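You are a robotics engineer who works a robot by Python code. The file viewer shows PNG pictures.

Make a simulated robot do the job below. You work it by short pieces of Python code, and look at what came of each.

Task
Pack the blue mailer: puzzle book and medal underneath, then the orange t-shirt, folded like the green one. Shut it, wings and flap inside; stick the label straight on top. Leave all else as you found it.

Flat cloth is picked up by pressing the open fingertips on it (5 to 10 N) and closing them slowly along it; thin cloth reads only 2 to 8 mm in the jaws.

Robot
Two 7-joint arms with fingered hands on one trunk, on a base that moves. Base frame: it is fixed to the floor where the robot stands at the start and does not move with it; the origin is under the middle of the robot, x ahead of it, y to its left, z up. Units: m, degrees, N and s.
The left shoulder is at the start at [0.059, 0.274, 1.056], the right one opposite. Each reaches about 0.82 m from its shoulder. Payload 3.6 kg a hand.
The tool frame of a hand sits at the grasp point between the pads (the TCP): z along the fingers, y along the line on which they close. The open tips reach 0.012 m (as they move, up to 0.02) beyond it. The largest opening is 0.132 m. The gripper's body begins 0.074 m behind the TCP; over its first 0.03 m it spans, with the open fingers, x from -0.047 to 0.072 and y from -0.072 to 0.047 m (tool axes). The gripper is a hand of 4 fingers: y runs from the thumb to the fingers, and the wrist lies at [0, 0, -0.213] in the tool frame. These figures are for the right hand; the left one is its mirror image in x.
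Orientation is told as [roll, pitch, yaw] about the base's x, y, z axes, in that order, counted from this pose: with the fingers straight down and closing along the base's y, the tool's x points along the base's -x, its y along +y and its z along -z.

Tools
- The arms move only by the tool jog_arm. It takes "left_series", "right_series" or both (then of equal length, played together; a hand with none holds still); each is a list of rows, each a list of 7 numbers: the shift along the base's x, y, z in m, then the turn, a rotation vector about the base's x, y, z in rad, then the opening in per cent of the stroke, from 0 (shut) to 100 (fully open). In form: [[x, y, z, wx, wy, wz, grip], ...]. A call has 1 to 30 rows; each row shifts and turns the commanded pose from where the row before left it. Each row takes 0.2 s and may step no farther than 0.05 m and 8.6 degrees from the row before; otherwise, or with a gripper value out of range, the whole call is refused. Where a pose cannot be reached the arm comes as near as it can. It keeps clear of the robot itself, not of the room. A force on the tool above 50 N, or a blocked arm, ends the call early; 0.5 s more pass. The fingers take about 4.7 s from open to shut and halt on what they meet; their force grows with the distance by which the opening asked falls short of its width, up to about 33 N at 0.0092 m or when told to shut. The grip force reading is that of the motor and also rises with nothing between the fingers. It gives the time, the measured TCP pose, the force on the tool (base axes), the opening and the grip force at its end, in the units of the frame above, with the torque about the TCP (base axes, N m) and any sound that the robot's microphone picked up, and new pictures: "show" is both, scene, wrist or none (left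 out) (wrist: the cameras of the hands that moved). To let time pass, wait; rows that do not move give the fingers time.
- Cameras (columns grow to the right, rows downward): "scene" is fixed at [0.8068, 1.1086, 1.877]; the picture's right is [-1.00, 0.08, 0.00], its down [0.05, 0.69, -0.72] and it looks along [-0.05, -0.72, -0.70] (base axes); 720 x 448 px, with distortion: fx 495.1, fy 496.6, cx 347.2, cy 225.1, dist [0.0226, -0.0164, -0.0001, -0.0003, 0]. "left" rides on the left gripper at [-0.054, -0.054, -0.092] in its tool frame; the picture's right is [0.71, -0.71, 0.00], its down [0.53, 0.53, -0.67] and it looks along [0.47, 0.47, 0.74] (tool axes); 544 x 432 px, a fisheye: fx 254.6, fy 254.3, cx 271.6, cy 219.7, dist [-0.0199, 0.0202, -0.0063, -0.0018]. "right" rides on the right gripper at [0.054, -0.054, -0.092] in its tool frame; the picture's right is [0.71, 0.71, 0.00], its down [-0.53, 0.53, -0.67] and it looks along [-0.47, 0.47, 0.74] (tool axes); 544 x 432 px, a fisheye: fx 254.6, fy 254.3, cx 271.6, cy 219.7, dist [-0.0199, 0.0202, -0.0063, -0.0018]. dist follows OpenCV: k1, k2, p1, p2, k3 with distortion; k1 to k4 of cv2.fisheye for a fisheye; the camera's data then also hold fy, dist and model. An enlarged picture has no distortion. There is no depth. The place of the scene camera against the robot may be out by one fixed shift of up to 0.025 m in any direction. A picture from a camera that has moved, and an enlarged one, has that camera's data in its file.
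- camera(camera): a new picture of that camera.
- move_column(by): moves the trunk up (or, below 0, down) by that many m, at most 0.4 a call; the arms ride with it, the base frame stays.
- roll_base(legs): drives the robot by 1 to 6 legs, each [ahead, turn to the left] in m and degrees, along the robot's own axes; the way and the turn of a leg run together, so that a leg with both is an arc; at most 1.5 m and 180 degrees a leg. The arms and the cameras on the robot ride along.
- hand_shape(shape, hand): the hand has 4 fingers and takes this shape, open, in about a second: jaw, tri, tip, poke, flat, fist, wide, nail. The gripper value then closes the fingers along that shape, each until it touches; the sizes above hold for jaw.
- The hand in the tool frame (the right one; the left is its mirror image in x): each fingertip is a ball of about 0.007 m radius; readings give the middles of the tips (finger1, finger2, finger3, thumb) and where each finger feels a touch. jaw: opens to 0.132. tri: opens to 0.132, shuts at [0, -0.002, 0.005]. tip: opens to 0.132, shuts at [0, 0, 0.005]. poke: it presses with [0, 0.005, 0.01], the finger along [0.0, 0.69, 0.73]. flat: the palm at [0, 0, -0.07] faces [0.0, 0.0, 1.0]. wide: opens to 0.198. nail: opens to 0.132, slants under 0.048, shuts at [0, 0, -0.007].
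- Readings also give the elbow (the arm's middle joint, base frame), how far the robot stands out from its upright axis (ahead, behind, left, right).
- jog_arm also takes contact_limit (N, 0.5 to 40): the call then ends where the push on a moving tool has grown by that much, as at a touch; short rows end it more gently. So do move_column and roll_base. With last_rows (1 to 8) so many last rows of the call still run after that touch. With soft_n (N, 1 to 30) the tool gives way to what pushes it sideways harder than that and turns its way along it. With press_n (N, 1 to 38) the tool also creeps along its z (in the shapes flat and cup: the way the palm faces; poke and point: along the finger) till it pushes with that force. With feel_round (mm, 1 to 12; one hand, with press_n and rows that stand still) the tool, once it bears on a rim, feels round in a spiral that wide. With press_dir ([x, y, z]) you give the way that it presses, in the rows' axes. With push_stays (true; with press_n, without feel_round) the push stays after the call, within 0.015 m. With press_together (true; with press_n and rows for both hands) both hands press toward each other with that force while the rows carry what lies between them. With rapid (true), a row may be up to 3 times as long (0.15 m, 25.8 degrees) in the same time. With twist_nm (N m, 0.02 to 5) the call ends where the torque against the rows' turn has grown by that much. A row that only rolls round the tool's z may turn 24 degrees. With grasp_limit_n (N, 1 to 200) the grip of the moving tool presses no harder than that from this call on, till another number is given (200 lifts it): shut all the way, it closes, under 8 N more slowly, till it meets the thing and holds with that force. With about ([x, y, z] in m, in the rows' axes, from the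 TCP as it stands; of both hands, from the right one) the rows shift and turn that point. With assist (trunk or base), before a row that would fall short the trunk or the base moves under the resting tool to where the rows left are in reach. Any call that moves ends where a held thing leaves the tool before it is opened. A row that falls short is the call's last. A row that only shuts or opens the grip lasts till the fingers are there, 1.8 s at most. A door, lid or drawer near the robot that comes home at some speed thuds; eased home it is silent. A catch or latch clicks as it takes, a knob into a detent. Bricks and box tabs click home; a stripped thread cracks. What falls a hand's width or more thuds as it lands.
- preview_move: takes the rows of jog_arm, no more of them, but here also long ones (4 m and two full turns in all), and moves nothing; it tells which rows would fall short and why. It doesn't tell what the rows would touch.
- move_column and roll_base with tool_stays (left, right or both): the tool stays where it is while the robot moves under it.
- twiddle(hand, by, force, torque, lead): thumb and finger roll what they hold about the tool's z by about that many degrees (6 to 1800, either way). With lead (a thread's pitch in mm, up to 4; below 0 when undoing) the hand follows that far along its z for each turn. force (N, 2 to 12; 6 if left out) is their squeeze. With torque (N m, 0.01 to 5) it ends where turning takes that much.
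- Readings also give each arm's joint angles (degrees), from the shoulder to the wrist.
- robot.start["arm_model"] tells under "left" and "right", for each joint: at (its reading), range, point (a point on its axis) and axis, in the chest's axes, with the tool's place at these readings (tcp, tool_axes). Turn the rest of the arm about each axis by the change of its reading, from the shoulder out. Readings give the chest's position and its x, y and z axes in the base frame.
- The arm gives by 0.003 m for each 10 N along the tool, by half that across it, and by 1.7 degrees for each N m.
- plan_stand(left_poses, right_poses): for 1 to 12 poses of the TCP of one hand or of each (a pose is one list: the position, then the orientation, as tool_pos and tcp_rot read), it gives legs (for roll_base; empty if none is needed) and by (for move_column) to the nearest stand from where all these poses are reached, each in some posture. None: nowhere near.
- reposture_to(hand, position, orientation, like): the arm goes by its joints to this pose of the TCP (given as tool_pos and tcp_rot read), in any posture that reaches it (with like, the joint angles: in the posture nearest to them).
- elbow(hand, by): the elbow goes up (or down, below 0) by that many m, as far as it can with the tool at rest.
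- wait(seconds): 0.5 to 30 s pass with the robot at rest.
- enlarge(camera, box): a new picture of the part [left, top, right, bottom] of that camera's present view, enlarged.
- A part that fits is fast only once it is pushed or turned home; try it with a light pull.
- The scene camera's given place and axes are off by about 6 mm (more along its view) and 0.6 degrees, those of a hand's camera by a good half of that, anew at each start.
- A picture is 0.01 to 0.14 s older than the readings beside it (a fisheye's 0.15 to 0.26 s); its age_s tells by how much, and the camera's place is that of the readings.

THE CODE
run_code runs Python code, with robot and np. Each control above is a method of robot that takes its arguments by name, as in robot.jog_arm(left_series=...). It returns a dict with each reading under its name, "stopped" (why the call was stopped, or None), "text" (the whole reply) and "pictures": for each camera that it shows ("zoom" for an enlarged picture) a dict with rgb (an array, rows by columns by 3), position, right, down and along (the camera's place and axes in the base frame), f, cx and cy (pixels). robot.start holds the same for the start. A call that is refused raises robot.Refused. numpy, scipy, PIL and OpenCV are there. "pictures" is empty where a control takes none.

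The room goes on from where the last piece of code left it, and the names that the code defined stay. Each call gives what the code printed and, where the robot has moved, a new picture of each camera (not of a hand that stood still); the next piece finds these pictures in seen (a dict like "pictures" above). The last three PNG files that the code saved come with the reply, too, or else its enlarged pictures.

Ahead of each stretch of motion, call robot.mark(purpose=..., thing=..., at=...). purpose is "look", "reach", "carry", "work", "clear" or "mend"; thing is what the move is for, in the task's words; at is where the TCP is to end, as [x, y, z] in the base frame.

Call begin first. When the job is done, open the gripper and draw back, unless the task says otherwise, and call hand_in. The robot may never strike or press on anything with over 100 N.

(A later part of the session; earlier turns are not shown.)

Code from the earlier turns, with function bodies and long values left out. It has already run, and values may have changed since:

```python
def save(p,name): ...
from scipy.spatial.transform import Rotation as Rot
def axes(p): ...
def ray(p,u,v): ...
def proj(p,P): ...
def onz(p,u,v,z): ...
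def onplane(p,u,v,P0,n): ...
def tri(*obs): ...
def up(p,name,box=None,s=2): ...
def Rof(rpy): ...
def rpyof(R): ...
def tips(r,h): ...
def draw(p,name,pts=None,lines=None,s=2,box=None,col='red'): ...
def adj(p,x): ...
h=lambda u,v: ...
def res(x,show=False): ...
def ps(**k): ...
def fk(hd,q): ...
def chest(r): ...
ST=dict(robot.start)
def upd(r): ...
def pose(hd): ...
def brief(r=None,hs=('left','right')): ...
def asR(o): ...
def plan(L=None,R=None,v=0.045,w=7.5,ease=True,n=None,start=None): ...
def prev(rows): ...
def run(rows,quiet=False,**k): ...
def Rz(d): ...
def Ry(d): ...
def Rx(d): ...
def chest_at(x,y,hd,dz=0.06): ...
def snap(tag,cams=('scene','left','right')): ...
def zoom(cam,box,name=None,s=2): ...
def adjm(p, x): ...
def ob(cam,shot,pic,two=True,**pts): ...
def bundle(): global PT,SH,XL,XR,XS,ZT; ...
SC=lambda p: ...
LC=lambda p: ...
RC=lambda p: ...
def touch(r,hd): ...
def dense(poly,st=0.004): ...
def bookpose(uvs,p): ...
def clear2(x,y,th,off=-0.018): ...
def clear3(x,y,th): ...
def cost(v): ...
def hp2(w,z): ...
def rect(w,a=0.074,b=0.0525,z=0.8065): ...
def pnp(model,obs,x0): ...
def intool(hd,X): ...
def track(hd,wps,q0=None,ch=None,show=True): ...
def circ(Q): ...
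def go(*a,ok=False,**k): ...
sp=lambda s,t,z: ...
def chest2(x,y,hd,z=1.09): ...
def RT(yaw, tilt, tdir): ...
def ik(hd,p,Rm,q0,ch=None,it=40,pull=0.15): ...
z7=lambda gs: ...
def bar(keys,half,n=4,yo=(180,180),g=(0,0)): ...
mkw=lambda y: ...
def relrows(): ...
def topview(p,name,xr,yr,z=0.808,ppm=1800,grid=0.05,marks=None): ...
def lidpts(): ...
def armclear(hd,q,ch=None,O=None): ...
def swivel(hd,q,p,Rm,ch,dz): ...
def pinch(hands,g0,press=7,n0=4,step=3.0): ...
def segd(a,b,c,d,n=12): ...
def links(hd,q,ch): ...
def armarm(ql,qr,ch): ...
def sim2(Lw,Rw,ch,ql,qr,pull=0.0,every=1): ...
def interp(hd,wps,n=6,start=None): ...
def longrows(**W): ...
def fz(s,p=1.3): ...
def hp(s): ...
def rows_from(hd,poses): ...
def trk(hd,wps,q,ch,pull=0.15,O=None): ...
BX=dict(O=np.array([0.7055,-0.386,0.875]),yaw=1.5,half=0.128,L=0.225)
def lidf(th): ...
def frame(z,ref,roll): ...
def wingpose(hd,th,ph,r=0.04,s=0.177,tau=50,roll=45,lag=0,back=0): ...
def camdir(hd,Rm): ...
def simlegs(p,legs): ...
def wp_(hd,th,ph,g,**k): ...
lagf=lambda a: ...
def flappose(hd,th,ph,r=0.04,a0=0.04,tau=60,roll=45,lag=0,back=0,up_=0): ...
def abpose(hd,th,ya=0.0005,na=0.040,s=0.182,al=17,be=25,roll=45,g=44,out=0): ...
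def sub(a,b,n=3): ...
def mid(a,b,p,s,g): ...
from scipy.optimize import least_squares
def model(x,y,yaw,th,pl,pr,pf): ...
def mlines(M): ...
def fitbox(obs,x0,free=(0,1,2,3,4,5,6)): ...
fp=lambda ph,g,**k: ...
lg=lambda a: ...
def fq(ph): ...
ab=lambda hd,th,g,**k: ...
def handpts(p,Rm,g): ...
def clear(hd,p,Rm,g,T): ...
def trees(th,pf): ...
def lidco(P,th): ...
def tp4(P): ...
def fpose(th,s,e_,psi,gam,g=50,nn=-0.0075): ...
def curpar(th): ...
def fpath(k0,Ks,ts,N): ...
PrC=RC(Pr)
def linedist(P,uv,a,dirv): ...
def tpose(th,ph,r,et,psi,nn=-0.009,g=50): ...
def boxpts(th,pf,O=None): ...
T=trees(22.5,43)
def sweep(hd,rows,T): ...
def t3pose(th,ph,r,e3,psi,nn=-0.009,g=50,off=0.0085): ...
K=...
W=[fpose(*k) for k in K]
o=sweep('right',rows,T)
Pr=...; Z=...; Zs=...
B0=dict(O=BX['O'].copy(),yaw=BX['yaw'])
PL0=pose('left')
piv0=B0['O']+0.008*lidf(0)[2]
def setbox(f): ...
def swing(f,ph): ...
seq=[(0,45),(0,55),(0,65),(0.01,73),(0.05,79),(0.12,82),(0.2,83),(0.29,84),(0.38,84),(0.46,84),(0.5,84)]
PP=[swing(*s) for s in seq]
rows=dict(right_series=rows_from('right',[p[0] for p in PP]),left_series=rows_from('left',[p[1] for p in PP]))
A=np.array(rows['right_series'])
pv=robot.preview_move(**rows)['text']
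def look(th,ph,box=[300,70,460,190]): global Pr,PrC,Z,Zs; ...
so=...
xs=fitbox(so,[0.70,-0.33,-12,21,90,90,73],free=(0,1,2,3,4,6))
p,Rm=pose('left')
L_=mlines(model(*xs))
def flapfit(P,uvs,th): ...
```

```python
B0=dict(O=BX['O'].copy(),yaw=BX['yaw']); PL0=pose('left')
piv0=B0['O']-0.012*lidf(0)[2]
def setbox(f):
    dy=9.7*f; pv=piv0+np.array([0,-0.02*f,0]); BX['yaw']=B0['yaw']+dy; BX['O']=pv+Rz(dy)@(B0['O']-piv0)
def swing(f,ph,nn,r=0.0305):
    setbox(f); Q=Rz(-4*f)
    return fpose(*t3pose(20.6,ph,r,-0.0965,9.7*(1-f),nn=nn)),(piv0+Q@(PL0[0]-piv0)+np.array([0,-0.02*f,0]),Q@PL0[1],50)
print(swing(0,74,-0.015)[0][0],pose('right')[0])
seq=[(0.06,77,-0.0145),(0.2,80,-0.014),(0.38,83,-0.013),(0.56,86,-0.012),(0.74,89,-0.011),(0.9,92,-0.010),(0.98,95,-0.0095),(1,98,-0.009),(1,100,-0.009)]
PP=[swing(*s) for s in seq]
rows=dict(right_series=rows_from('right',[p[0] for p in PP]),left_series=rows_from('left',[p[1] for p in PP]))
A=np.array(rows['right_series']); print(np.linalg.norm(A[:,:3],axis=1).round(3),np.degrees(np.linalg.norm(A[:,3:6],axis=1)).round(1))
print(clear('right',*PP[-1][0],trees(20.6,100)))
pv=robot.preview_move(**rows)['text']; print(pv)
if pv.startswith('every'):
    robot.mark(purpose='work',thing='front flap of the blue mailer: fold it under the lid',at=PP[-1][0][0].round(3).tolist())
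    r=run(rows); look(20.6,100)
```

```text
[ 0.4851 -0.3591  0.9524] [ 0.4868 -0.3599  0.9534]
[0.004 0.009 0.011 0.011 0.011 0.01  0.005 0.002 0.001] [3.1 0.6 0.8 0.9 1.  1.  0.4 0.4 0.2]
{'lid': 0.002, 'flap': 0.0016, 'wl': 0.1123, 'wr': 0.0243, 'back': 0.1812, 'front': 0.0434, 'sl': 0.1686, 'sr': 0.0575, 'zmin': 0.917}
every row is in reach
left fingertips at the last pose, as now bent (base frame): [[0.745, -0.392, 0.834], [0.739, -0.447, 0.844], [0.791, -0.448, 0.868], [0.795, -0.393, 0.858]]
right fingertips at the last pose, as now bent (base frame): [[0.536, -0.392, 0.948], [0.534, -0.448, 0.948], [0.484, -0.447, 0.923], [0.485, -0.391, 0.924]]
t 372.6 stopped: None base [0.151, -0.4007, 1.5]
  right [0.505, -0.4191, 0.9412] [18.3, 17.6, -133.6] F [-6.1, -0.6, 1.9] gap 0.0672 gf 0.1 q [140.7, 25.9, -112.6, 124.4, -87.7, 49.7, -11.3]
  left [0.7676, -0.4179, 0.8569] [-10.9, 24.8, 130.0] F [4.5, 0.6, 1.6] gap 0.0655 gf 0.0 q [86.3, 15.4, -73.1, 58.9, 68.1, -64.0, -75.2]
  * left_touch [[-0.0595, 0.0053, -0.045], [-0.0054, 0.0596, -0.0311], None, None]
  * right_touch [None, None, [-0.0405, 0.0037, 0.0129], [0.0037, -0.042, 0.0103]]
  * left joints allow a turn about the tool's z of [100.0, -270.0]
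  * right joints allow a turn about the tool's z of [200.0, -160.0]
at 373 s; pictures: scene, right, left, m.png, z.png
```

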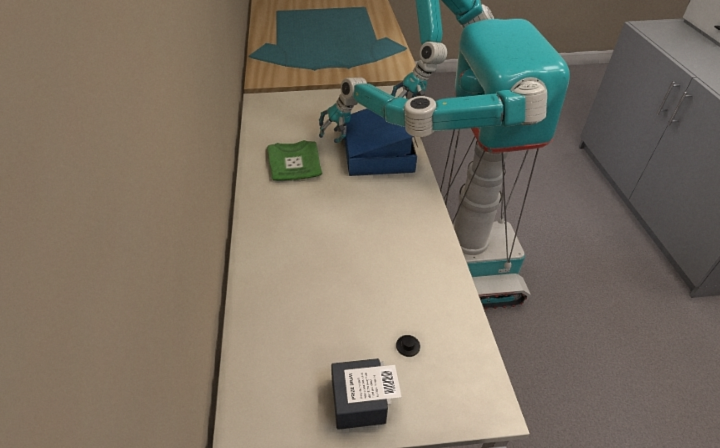

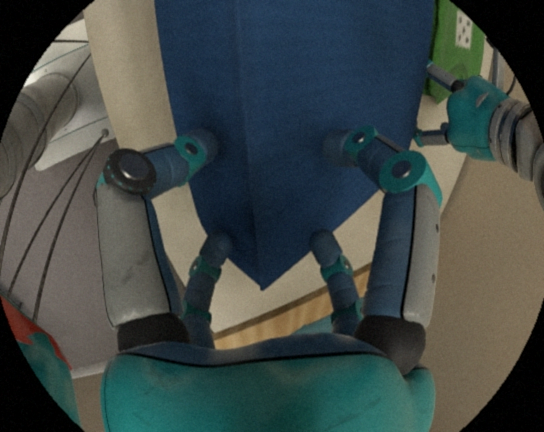

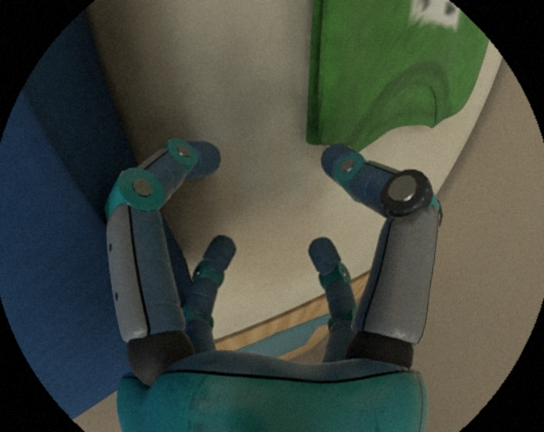

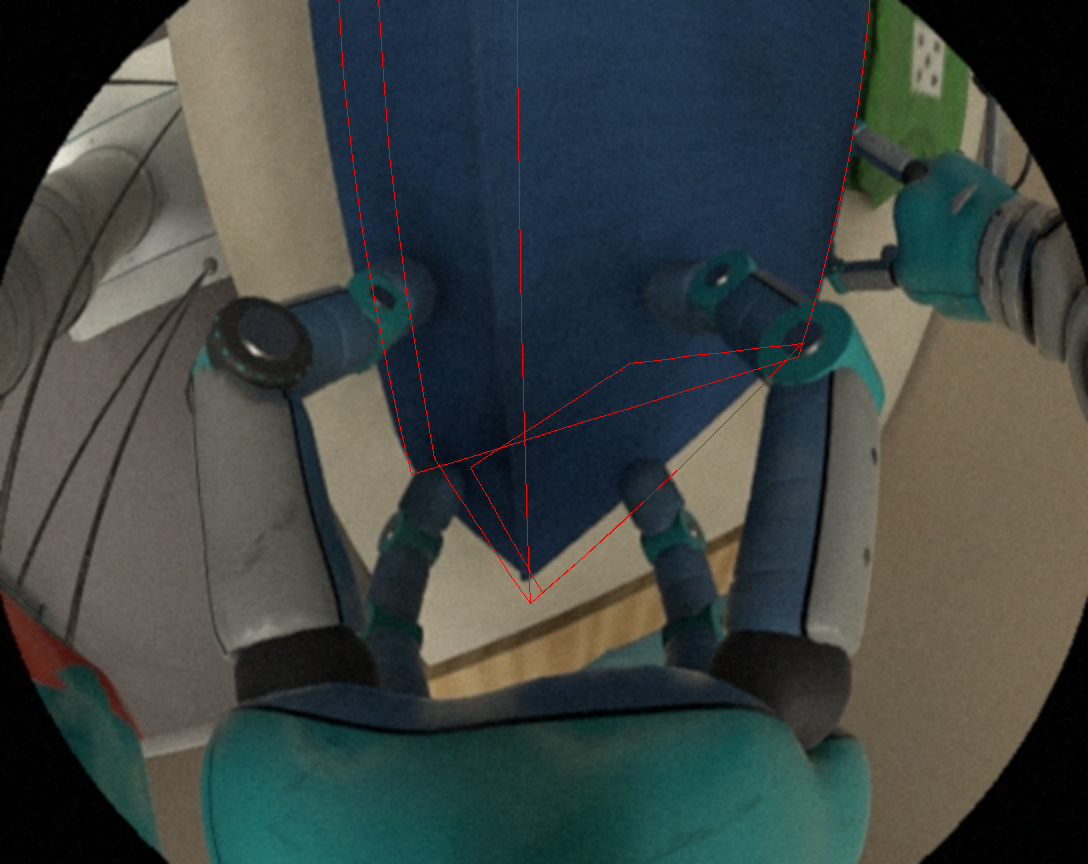

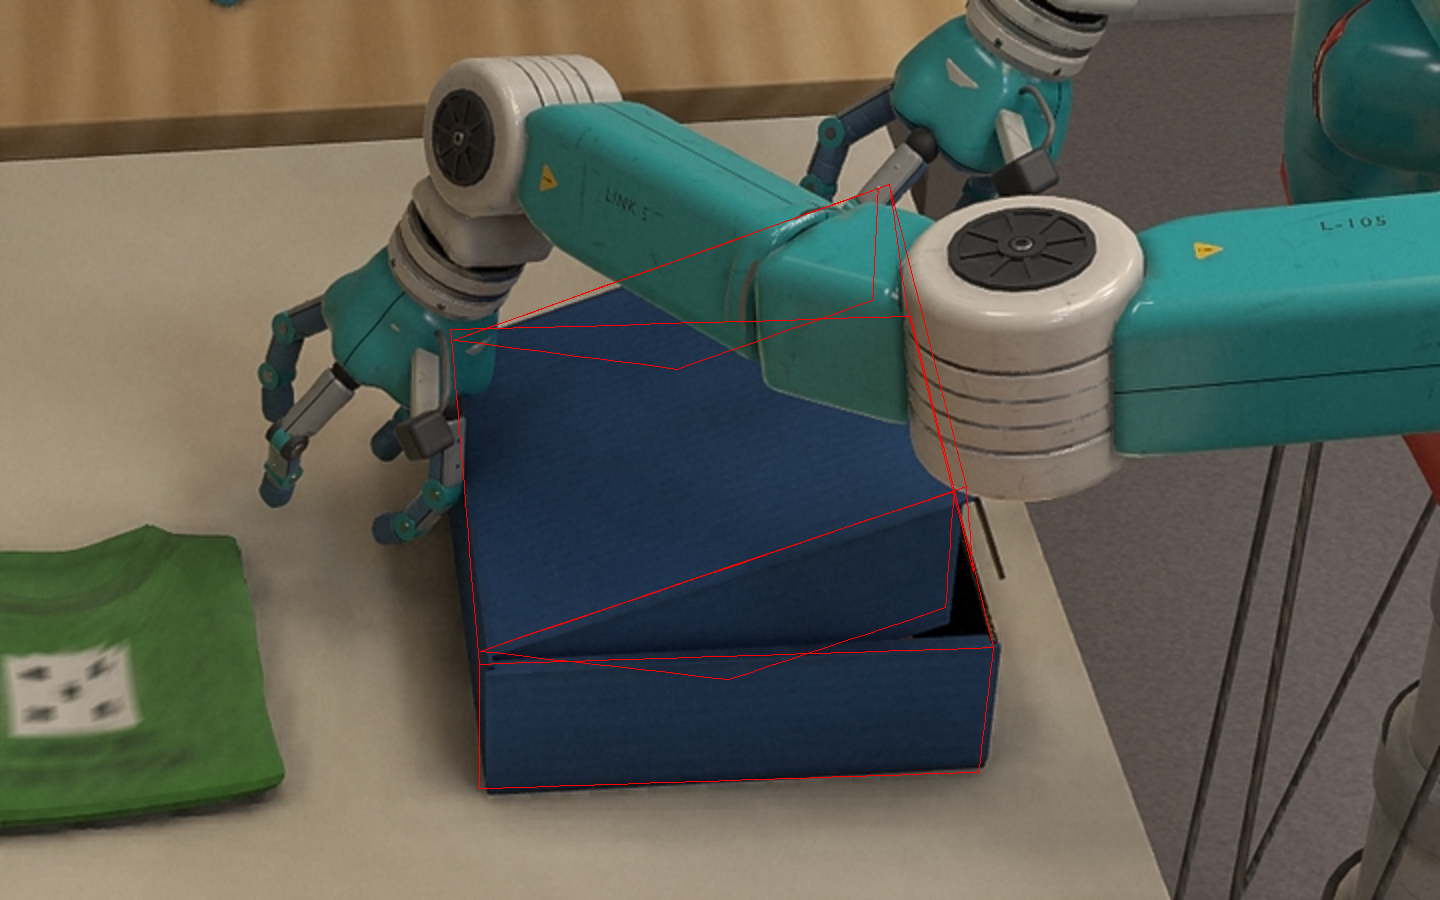

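```python
so=[(Zs,'BL',(486,671)),(Zs,'BbL',(487,795)),(Zs,'FL',(1001,645)),(Zs,'FbL',(985,767)),(Zs,'wtL',(949,622)),(Zs,'wiL',(961,505)),(Zs,'ftL',(1002,578))]
xs=fitbox(so,[0.70,-0.35,0,20,90,90,86],free=(0,1,2,3,4,6))
BX['O']=np.array([xs[0],xs[1],0.874]); BX['yaw']=float(xs[2])
print(lidco(tips(ST,'right'),xs[3]))
Z2=zoom('scene',[392,122,432,162]); Z2s=SC(Z2)
draw(Z2s,'z.png',lines=mlines(model(*xs))); draw(PrC,'m.png',lines=mlines(model(*xs)))
flapfit(PrC,[(310,5),(328,150),(345,240)],xs[3])
```

```text
[ 0.7098 -0.3517  0.2435 18.2904 89.162  90.     88.216 ] [('BL', np.float64(0.2)), ('BbL', np.float64(0.4)), ('FL', np.float64(1.2)), ('FbL', np.float64(0.8)), ('wtL', np.float64(0.5)), ('wiL', np.float64(1.3)), ('ftL', np.float64(0.1))]
[[ 0.1913 -0.0161 -0.039 ]
 [ 0.1927 -0.015  -0.0949]
 [ 0.2347  0.0243 -0.0949]
 [ 0.2323  0.0236 -0.0372]]
phi [84.2234] [-0.0003  0.0001  0.0002]
at 373 s; pictures: z.png, m.png
```

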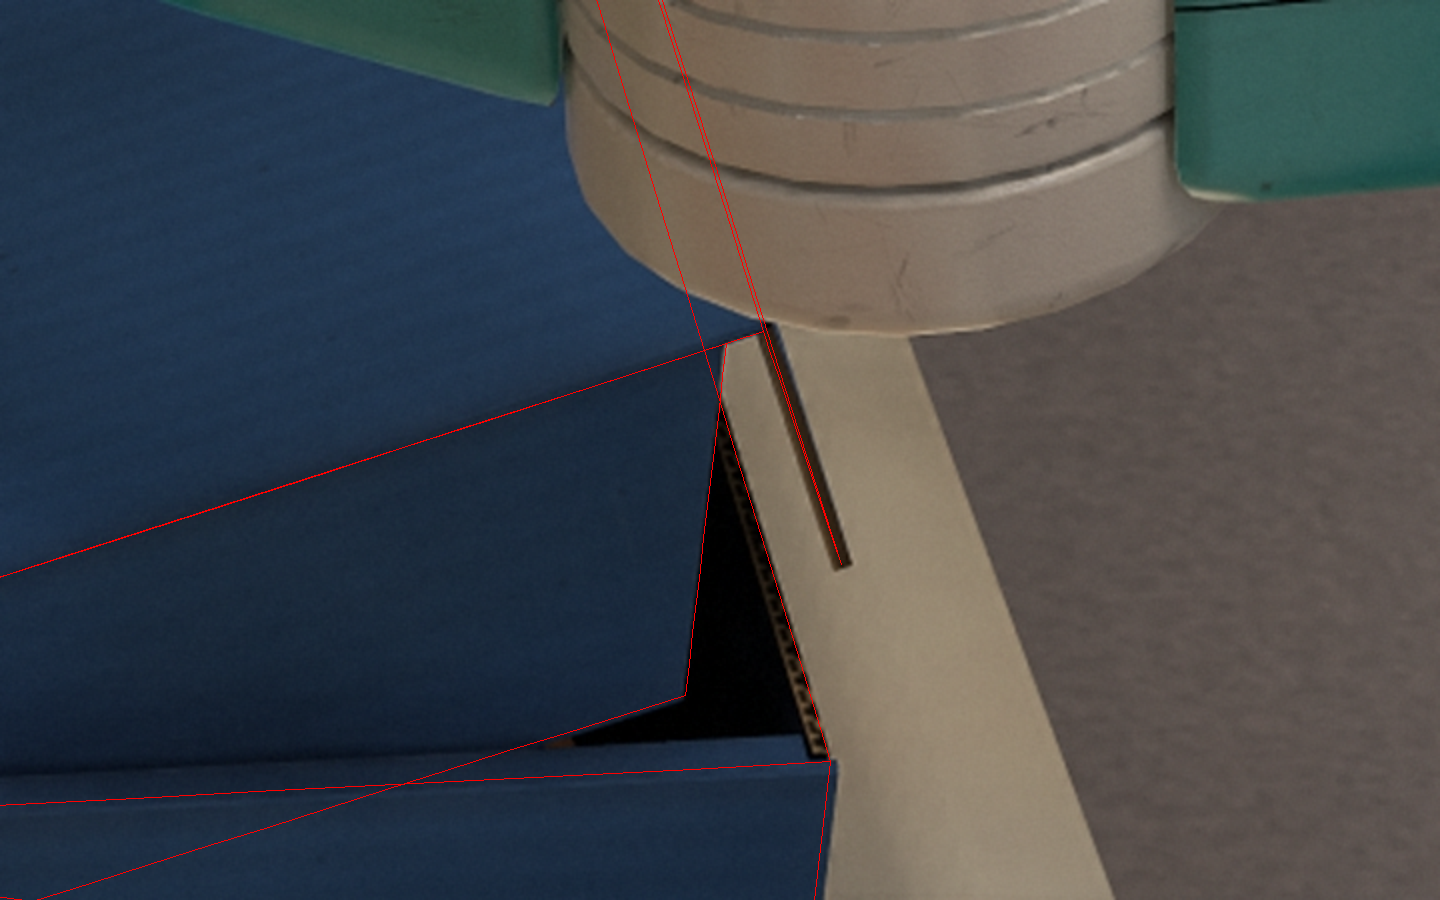

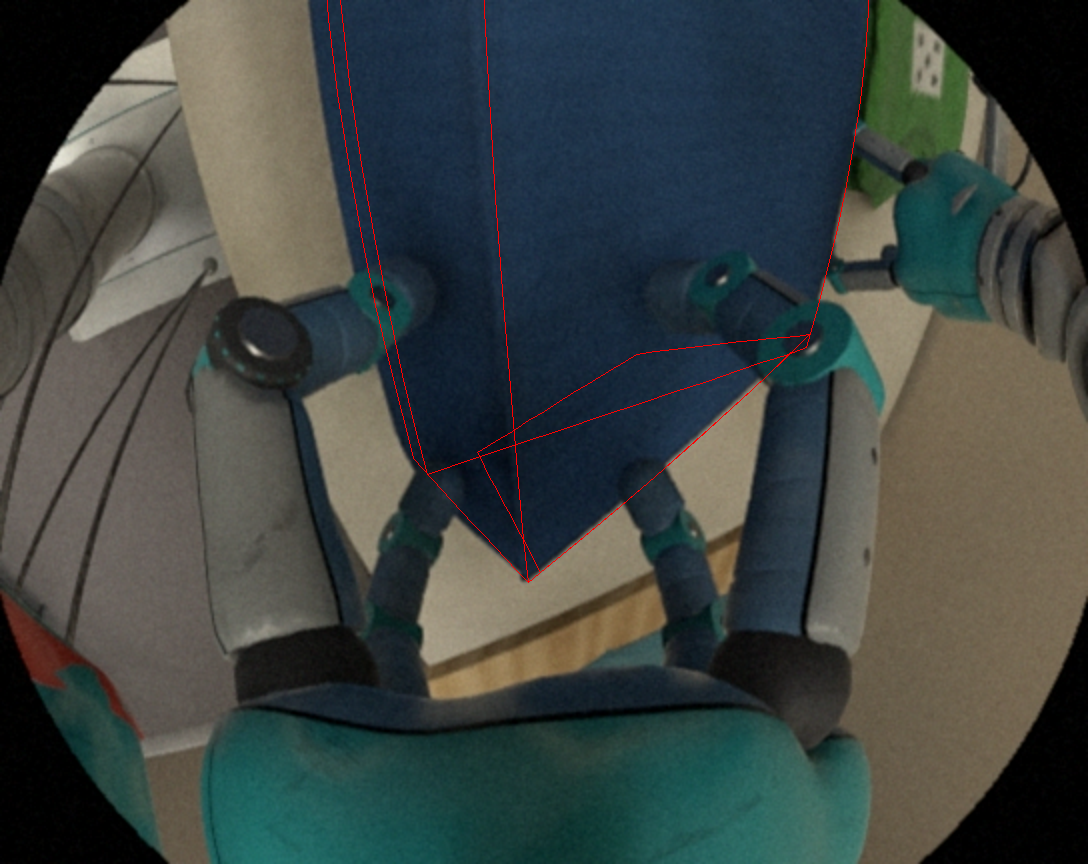

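```python
p,Rm=pose('right'); u,n,e=lidf(18.3); c=tips(ST,'right')[2:].mean(0); fx=-lidf(0)[0]
def about(p,Rm,c,axis,deg,shift=(0,0,0),g=50):
    Q=Rot.from_rotvec(np.array(axis)*np.radians(deg)).as_matrix(); return (c+Q@(p-c)+np.array(shift),Q@Rm,g)
PW=[about(p,Rm,c,e,7*s,fx*0.008*s) for s in (0.2,0.5,0.8,1)]
print(lidco(tp4(PW[-1]),18.3))
robot.mark(purpose='work',thing='front flap of the blue mailer: fold it under the lid',at=PW[-1][0].round(3).tolist())
r=run(dict(right_series=rows_from('right',PW)))
Z2=zoom('scene',[384,116,432,164]); Z2s=SC(Z2)
draw(Z2s,'z.png',lines=mlines(model(xs[0],xs[1],xs[2],18.3,90,90,104)))
```

```text
[[ 0.179  -0.0126 -0.0391]
 [ 0.1806 -0.0122 -0.0956]
 [ 0.226   0.0215 -0.0941]
 [ 0.2244  0.021  -0.0376]]
t 373.9 stopped: None base [0.151, -0.4007, 1.5]
  right [0.5133, -0.419, 0.9381] [13.4, 12.5, -134.6] F [-9.1, 0.4, 2.4] gap 0.0665 gf 0.0 q [136.0, 28.7, -111.4, 119.3, -79.2, 50.6, -24.2]
  * left_touch [[-0.0581, 0.0061, -0.0441], [-0.0051, 0.0587, -0.0302], None, None]
  * right_touch [None, None, [-0.0382, 0.0041, 0.0111], [0.0031, -0.0379, 0.007]]
  * right joints allow a turn about the tool's z of [240.0, -150.0]
at 374 s; pictures: scene, right, z.png
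```

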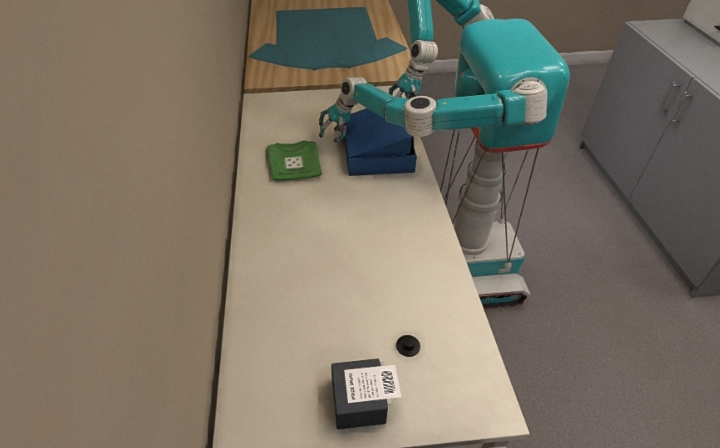

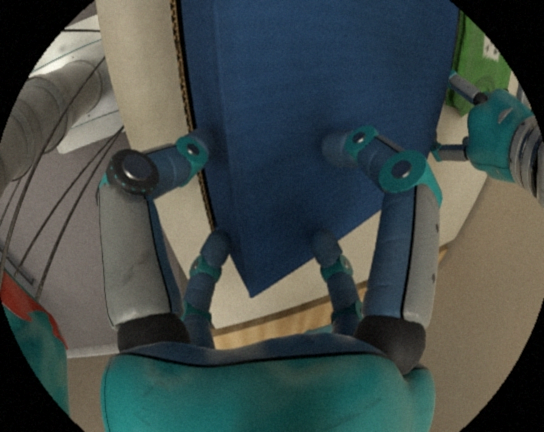

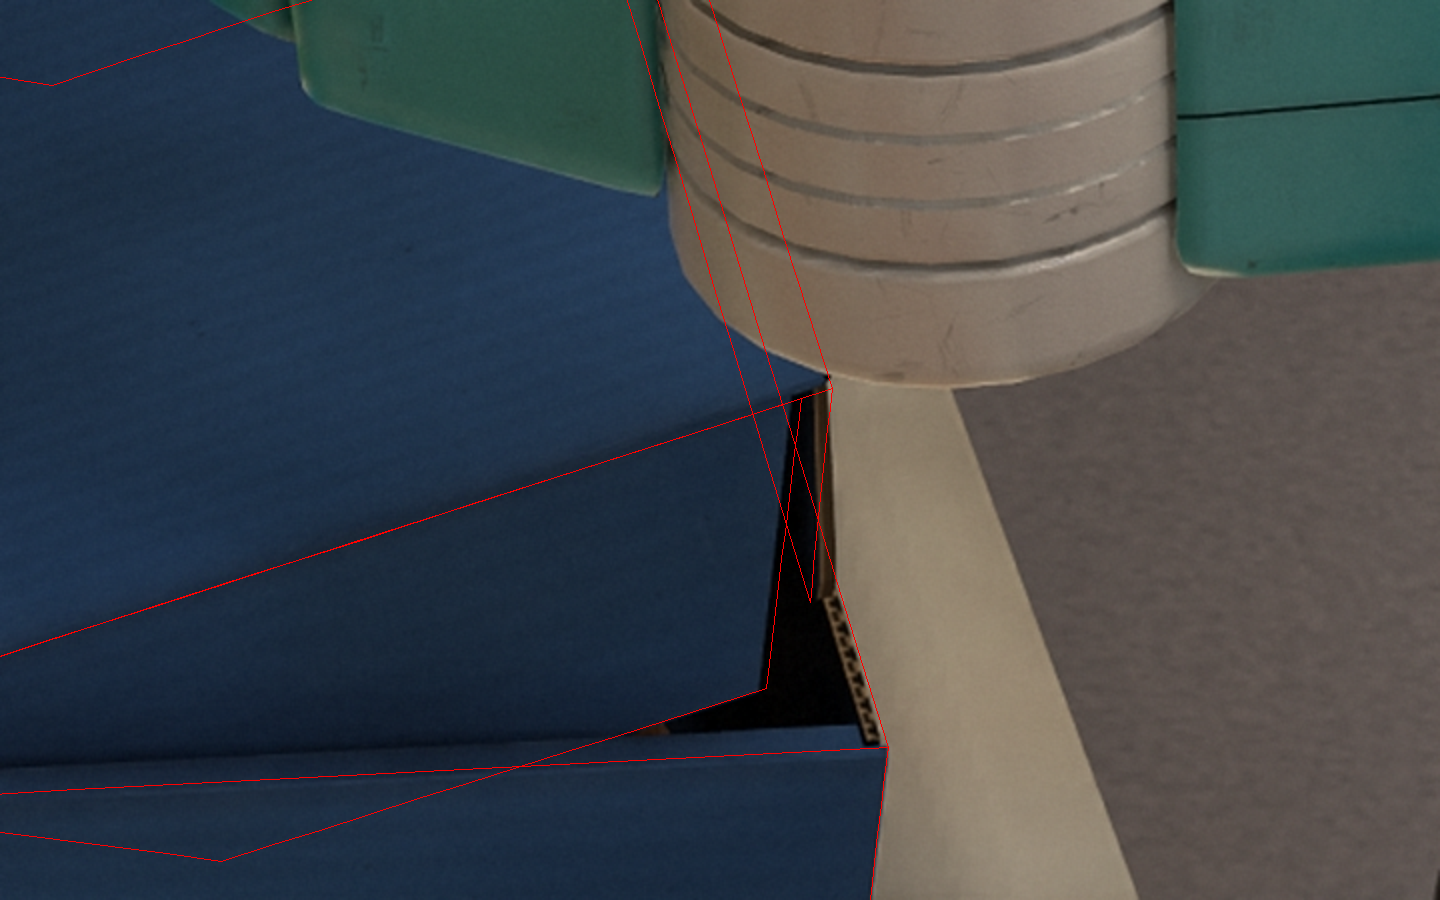

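```python
p,Rm=pose('right'); u,n,e=lidf(18.8); O=BX['O']+np.array([0.001,0,0])
PW=[]
for d,s in [(0.2,0.7),(0.9,1),(2.2,1),(3.7,1),(5.2,1),(6.7,1),(8.0,1)]:
    PW.append(about(p-u*0.0027*s,Rm,O,e,-d))
print(lidco(tp4(PW[-1]),10.8),tp4(PW[-1]))
robot.mark(purpose='work',thing='lid of the blue mailer: tuck the flap inside the front wall',at=PW[-1][0].round(3).tolist())
r=run(dict(right_series=rows_from('right',PW)),contact_limit=7)
Z2=zoom('scene',[376,116,432,172]); Z2s=SC(Z2)
up(Z2,'z.png'); Pr=robot.camera(camera='right')['pictures']['right']; up(Pr,'m.png')
```

```text
[[ 0.1779 -0.0102 -0.0389]
 [ 0.1793 -0.0101 -0.0954]
 [ 0.2245  0.0239 -0.0942]
 [ 0.223   0.0239 -0.0377]] [[ 0.5371 -0.3913  0.9174]
 [ 0.5359 -0.4478  0.9176]
 [ 0.4852 -0.4469  0.8926]
 [ 0.4864 -0.3903  0.8924]]
t 375.8 stopped: None base [0.151, -0.4007, 1.5]
  right [0.5093, -0.4186, 0.9089] [18.9, 18.0, -132.9] F [-8.1, 0.4, 1.7] gap 0.0648 gf 0.2 q [138.2, 21.7, -115.6, 124.1, -95.0, 47.7, -4.9]
  * left_touch [[-0.0594, 0.0057, -0.0441], [-0.0048, 0.0598, -0.0306], None, None]
  * right_touch [None, None, [-0.034, 0.0035, 0.0056], [0.0037, -0.0357, 0.0056]]
  * right joints allow a turn about the tool's z of [180.0, -160.0]
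at 376 s; pictures: scene, right, z.png, m.png
```

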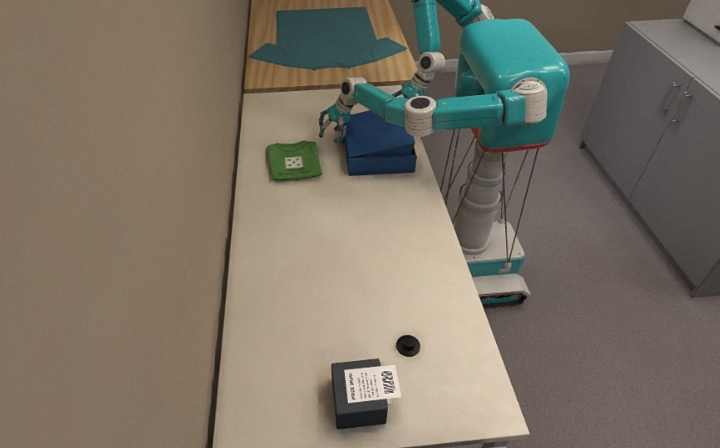

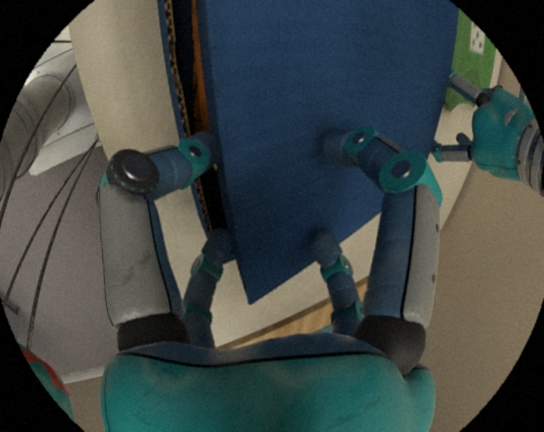

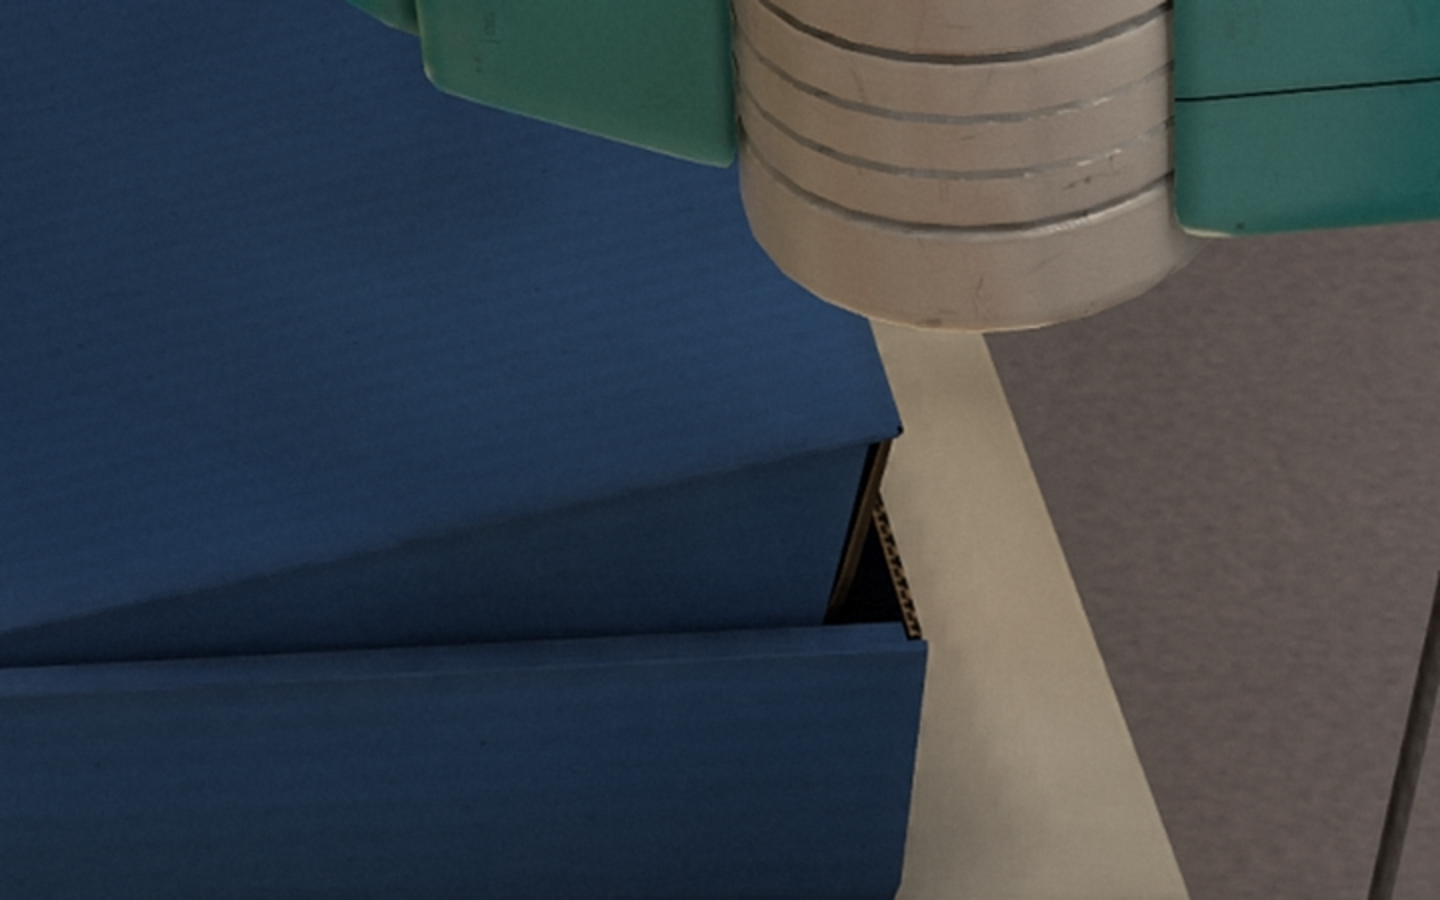

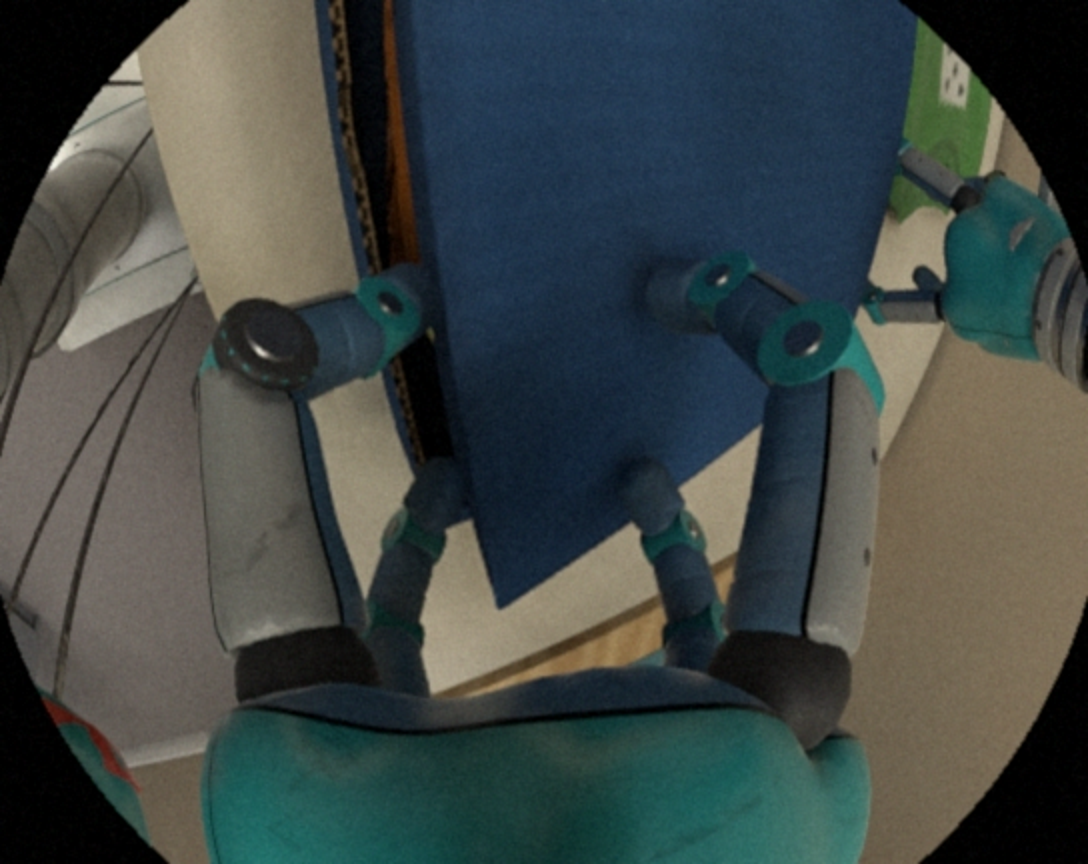

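```python
x2=fitbox([(Z2s,'FL',(928,641)),(Z2s,'ltL',(900,433))],[0.711,-0.3517,0.24,11,90,90,108],free=(0,1,3))
BX['O']=np.array([x2[0],x2[1],0.874])
k0=curpar(x2[3]); print(k0)
th0=x2[3]; e0=k0[2]
PW=fpath(k0,[(th0,0.190,e0,0,58,50,-0.0095),(th0-1.5,0.197,e0,0,67,50,-0.0085),(5,0.198,e0,0,77,50,-0.0085),(-0.5,0.198,e0,0,84,50,-0.0085)],[2,4,7,11],11)
rows=dict(right_series=rows_from('right',PW)); A=np.array(rows['right_series']); print(np.linalg.norm(A[:,:3],axis=1).round(3),np.degrees(np.linalg.norm(A[:,3:6],axis=1)).round(1))
Tb={k:v for k,v in trees(0,90).items() if k in('front',)}
print([clear('right',*P,Tb)['front'] for P in PW])
pv=robot.preview_move(**rows)['text']; print(pv)
if pv.startswith('every'):
    robot.mark(purpose='work',thing='lid of the blue mailer: press it shut',at=PW[-1][0].round(3).tolist())
    r=run(dict(right_series=rows['right_series'][:4]))
    if not r['stopped']: r=run(dict(right_series=rows['right_series'][4:]),contact_limit=9)
    Z2=zoom('scene',[336,108,432,182]); Z2s=SC(Z2)
    up(Z2,'z.png'); Pr=robot.camera(camera='right')['pictures']['right']; up(Pr,'m.png')
```

```text
[  0.71    -0.3516   0.24    11.8099  90.      90.     108.    ] [('FL', np.float64(0.1)), ('ltL', np.float64(0.1))]
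[11.8099  0.1778 -0.0384 -0.7675 52.3208 50.     -0.0065]
[0.008 0.006 0.005 0.004 0.004 0.006 0.006 0.005 0.005 0.004 0.004] [2.6 3.2 3.9 3.6 2.3 1.5 0.9 0.7 0.6 0.3 0.1]
[0.0171, 0.0234, 0.0281, 0.0303, 0.0293, 0.0267, 0.0241, 0.0224, 0.0212, 0.0205, 0.0203]
every row is in reach
right fingertips at the last pose, as now bent (base frame): [[0.516, -0.392, 0.881], [0.515, -0.448, 0.881], [0.461, -0.447, 0.874], [0.461, -0.392, 0.874]]
t 377.1 stopped: None base [0.151, -0.4007, 1.5]
  right [0.4936, -0.4195, 0.9174] [9.3, 9.5, -134.6] F [2.1, -0.6, 2.3] gap 0.0661 gf 0.0 q [133.4, 28.2, -111.1, 120.5, -77.8, 48.6, -25.0]
  * right_touch [[0.041, -0.0036, 0.0129], [-0.0044, 0.0411, 0.014], None, None]
  * right joints allow a turn about the tool's z of [240.0, -150.0]
t 379.1 stopped: None base [0.151, -0.4007, 1.5]
  right [0.4881, -0.42, 0.8832] [5.2, 5.2, -135.1] F [0.0, -0.7, 2.2] gap 0.0658 gf 0.0 q [128.1, 26.3, -112.5, 117.7, -75.8, 46.6, -28.9]
  * right_touch [[0.0395, -0.004, 0.0133], None, None, None]
  * right joints allow a turn about the tool's z of [200.0, -140.0]
at 379 s; pictures: scene, right, z.png, m.png
```

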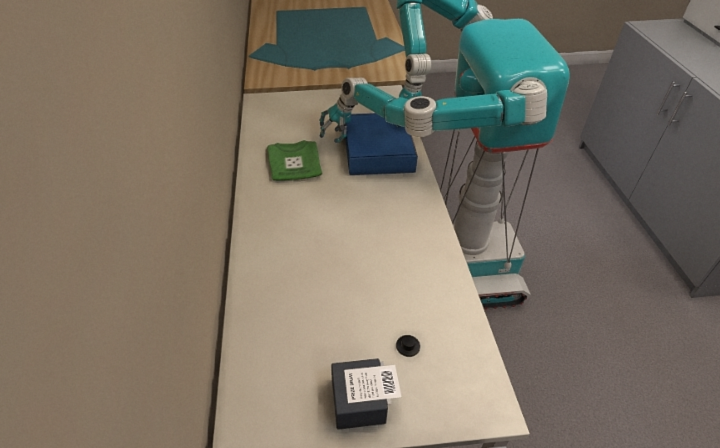

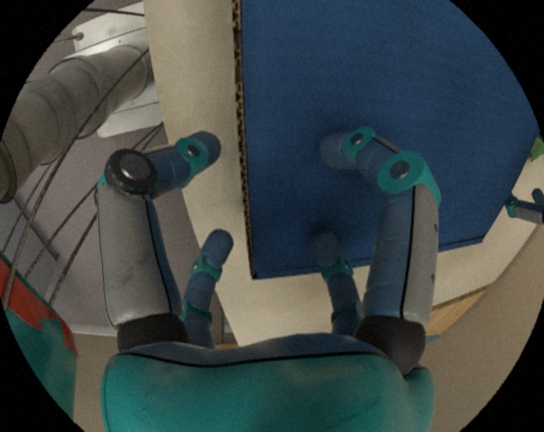

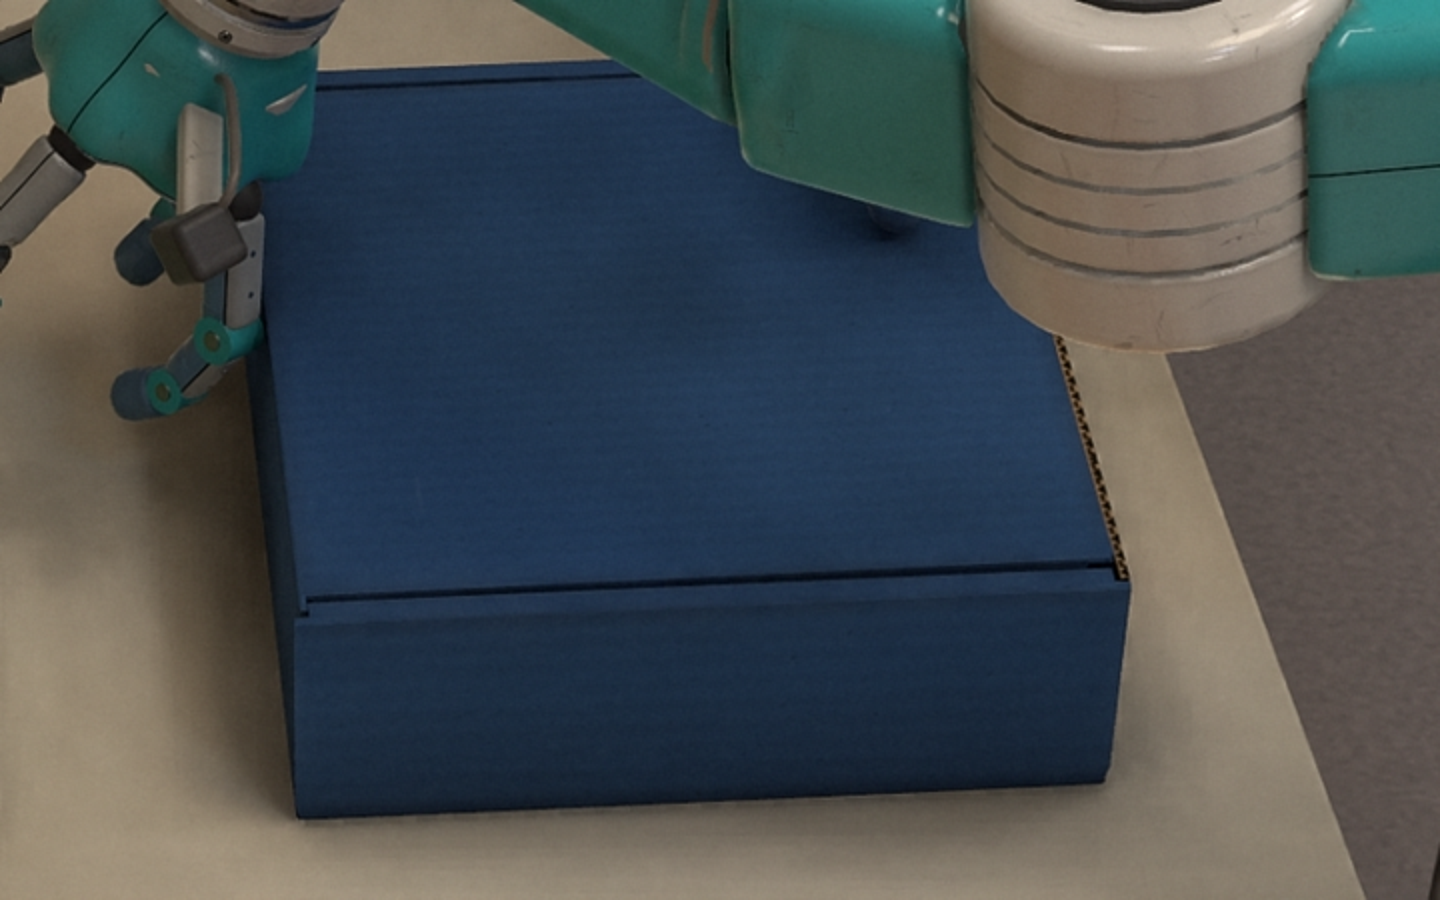

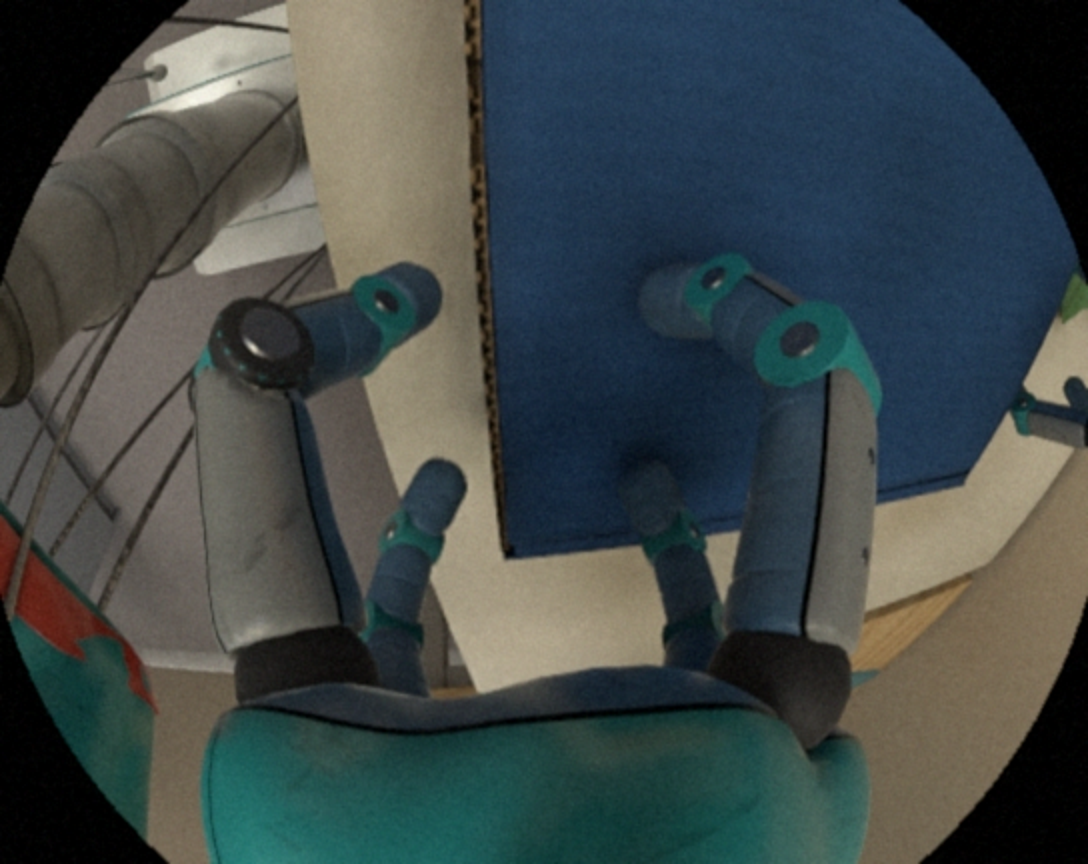

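```python
robot.mark(purpose='work',thing='lid of the blue mailer: press it home',at=(pose('right')[0]-[0,0,0.0025]).round(3).tolist())
r=run(dict(right_series=[[0,0,-0.00125,0,0,0,50]]*2+[[0,0,0,0,0,0,50]]*2),contact_limit=5)
print(r['text'][:1200])
Z2=zoom('scene',[336,108,432,182]); Z2s=SC(Z2); up(Z2,'z.png')
```

```text
t 380.1 stopped: None base [0.151, -0.4007, 1.5]
  right [0.4874, -0.4202, 0.88] [5.2, 5.2, -135.2] F [-0.3, -1.3, 2.2] gap 0.0661 gf 0.1 q [127.9, 25.9, -112.7, 117.7, -76.2, 46.4, -28.4]
  * left_mean force [-0.17, -0.28, -0.36]
  * right_mean force [-0.13, -1.32, 2.47]
  * right_touch [[0.0402, -0.0035, 0.0123], None, None, None]
  * right joints allow a turn about the tool's z of [200.0, -140.0]
clock: 380.1
left_tool_pos: [0.7656, -0.4188, 0.856]
left_tcp_rot: [-11.2, 24.7, 129.8]
left_force: [-0.2, -0.3, -0.3]
left_mean force: [-0.17, -0.28, -0.36]
left_moment: [0.02, -0.02, 0.03]
left_finger_gap: 0.0658
left_grip_force: 0.1
left_shape: jaw
left_fingertips: [[-0.0391, 0.0006, 0.0046], [0.0002, 0.0406, 0.0045], [0.0399, 0.0001, 0.0058], [0.0001, -0.0388, 0.0048]]
left_joint angles: [86.3, 15.4, -73.3, 59.6, 67.7, -64.1, -74.6]
left_elbow: [0.504, -0.148, 1.07]
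right_tool_pos: [0.4874, -0.4202, 0.88]
right_tcp_rot: [5.2, 5.2, -135.2]
right_force: [-0.3, -1.3, 2.2]
right_mean force: [-0.13, -1.32, 2.47]
right_moment: [0.13, -0.09, -0.01]
right_finger_gap: 0.0661
right_grip_force: 0.1
right_shape: jaw
right_fingertips: [[0.0394, 0.0001, 0.0051], [-0.0001, 0.0399, 0.0044], [-0.0398, -0.0003, 0.0049], [0.0, -0.04, 0.0052]]
right_touch: [[0.0402, -0.0035, 0.0123], -, -, -]
right_joint angles: [127.9, 25.9, -112.7, 117.7, -76.2, 46.4, -28.4]
right_elbow: [0.467, -0.6321, 1.2888]
right joints allow a turn about the tool's z of: [200.0, -140.0]
trunk travel left (down, up): [-0.369, 0.307]
robot x, y, heading: [0.151, -0.4007, 1.5]
stands out: [0.66, 0.25, 0.34, 0.34]
chest positi
at 380 s; pictures: scene, z.png
```

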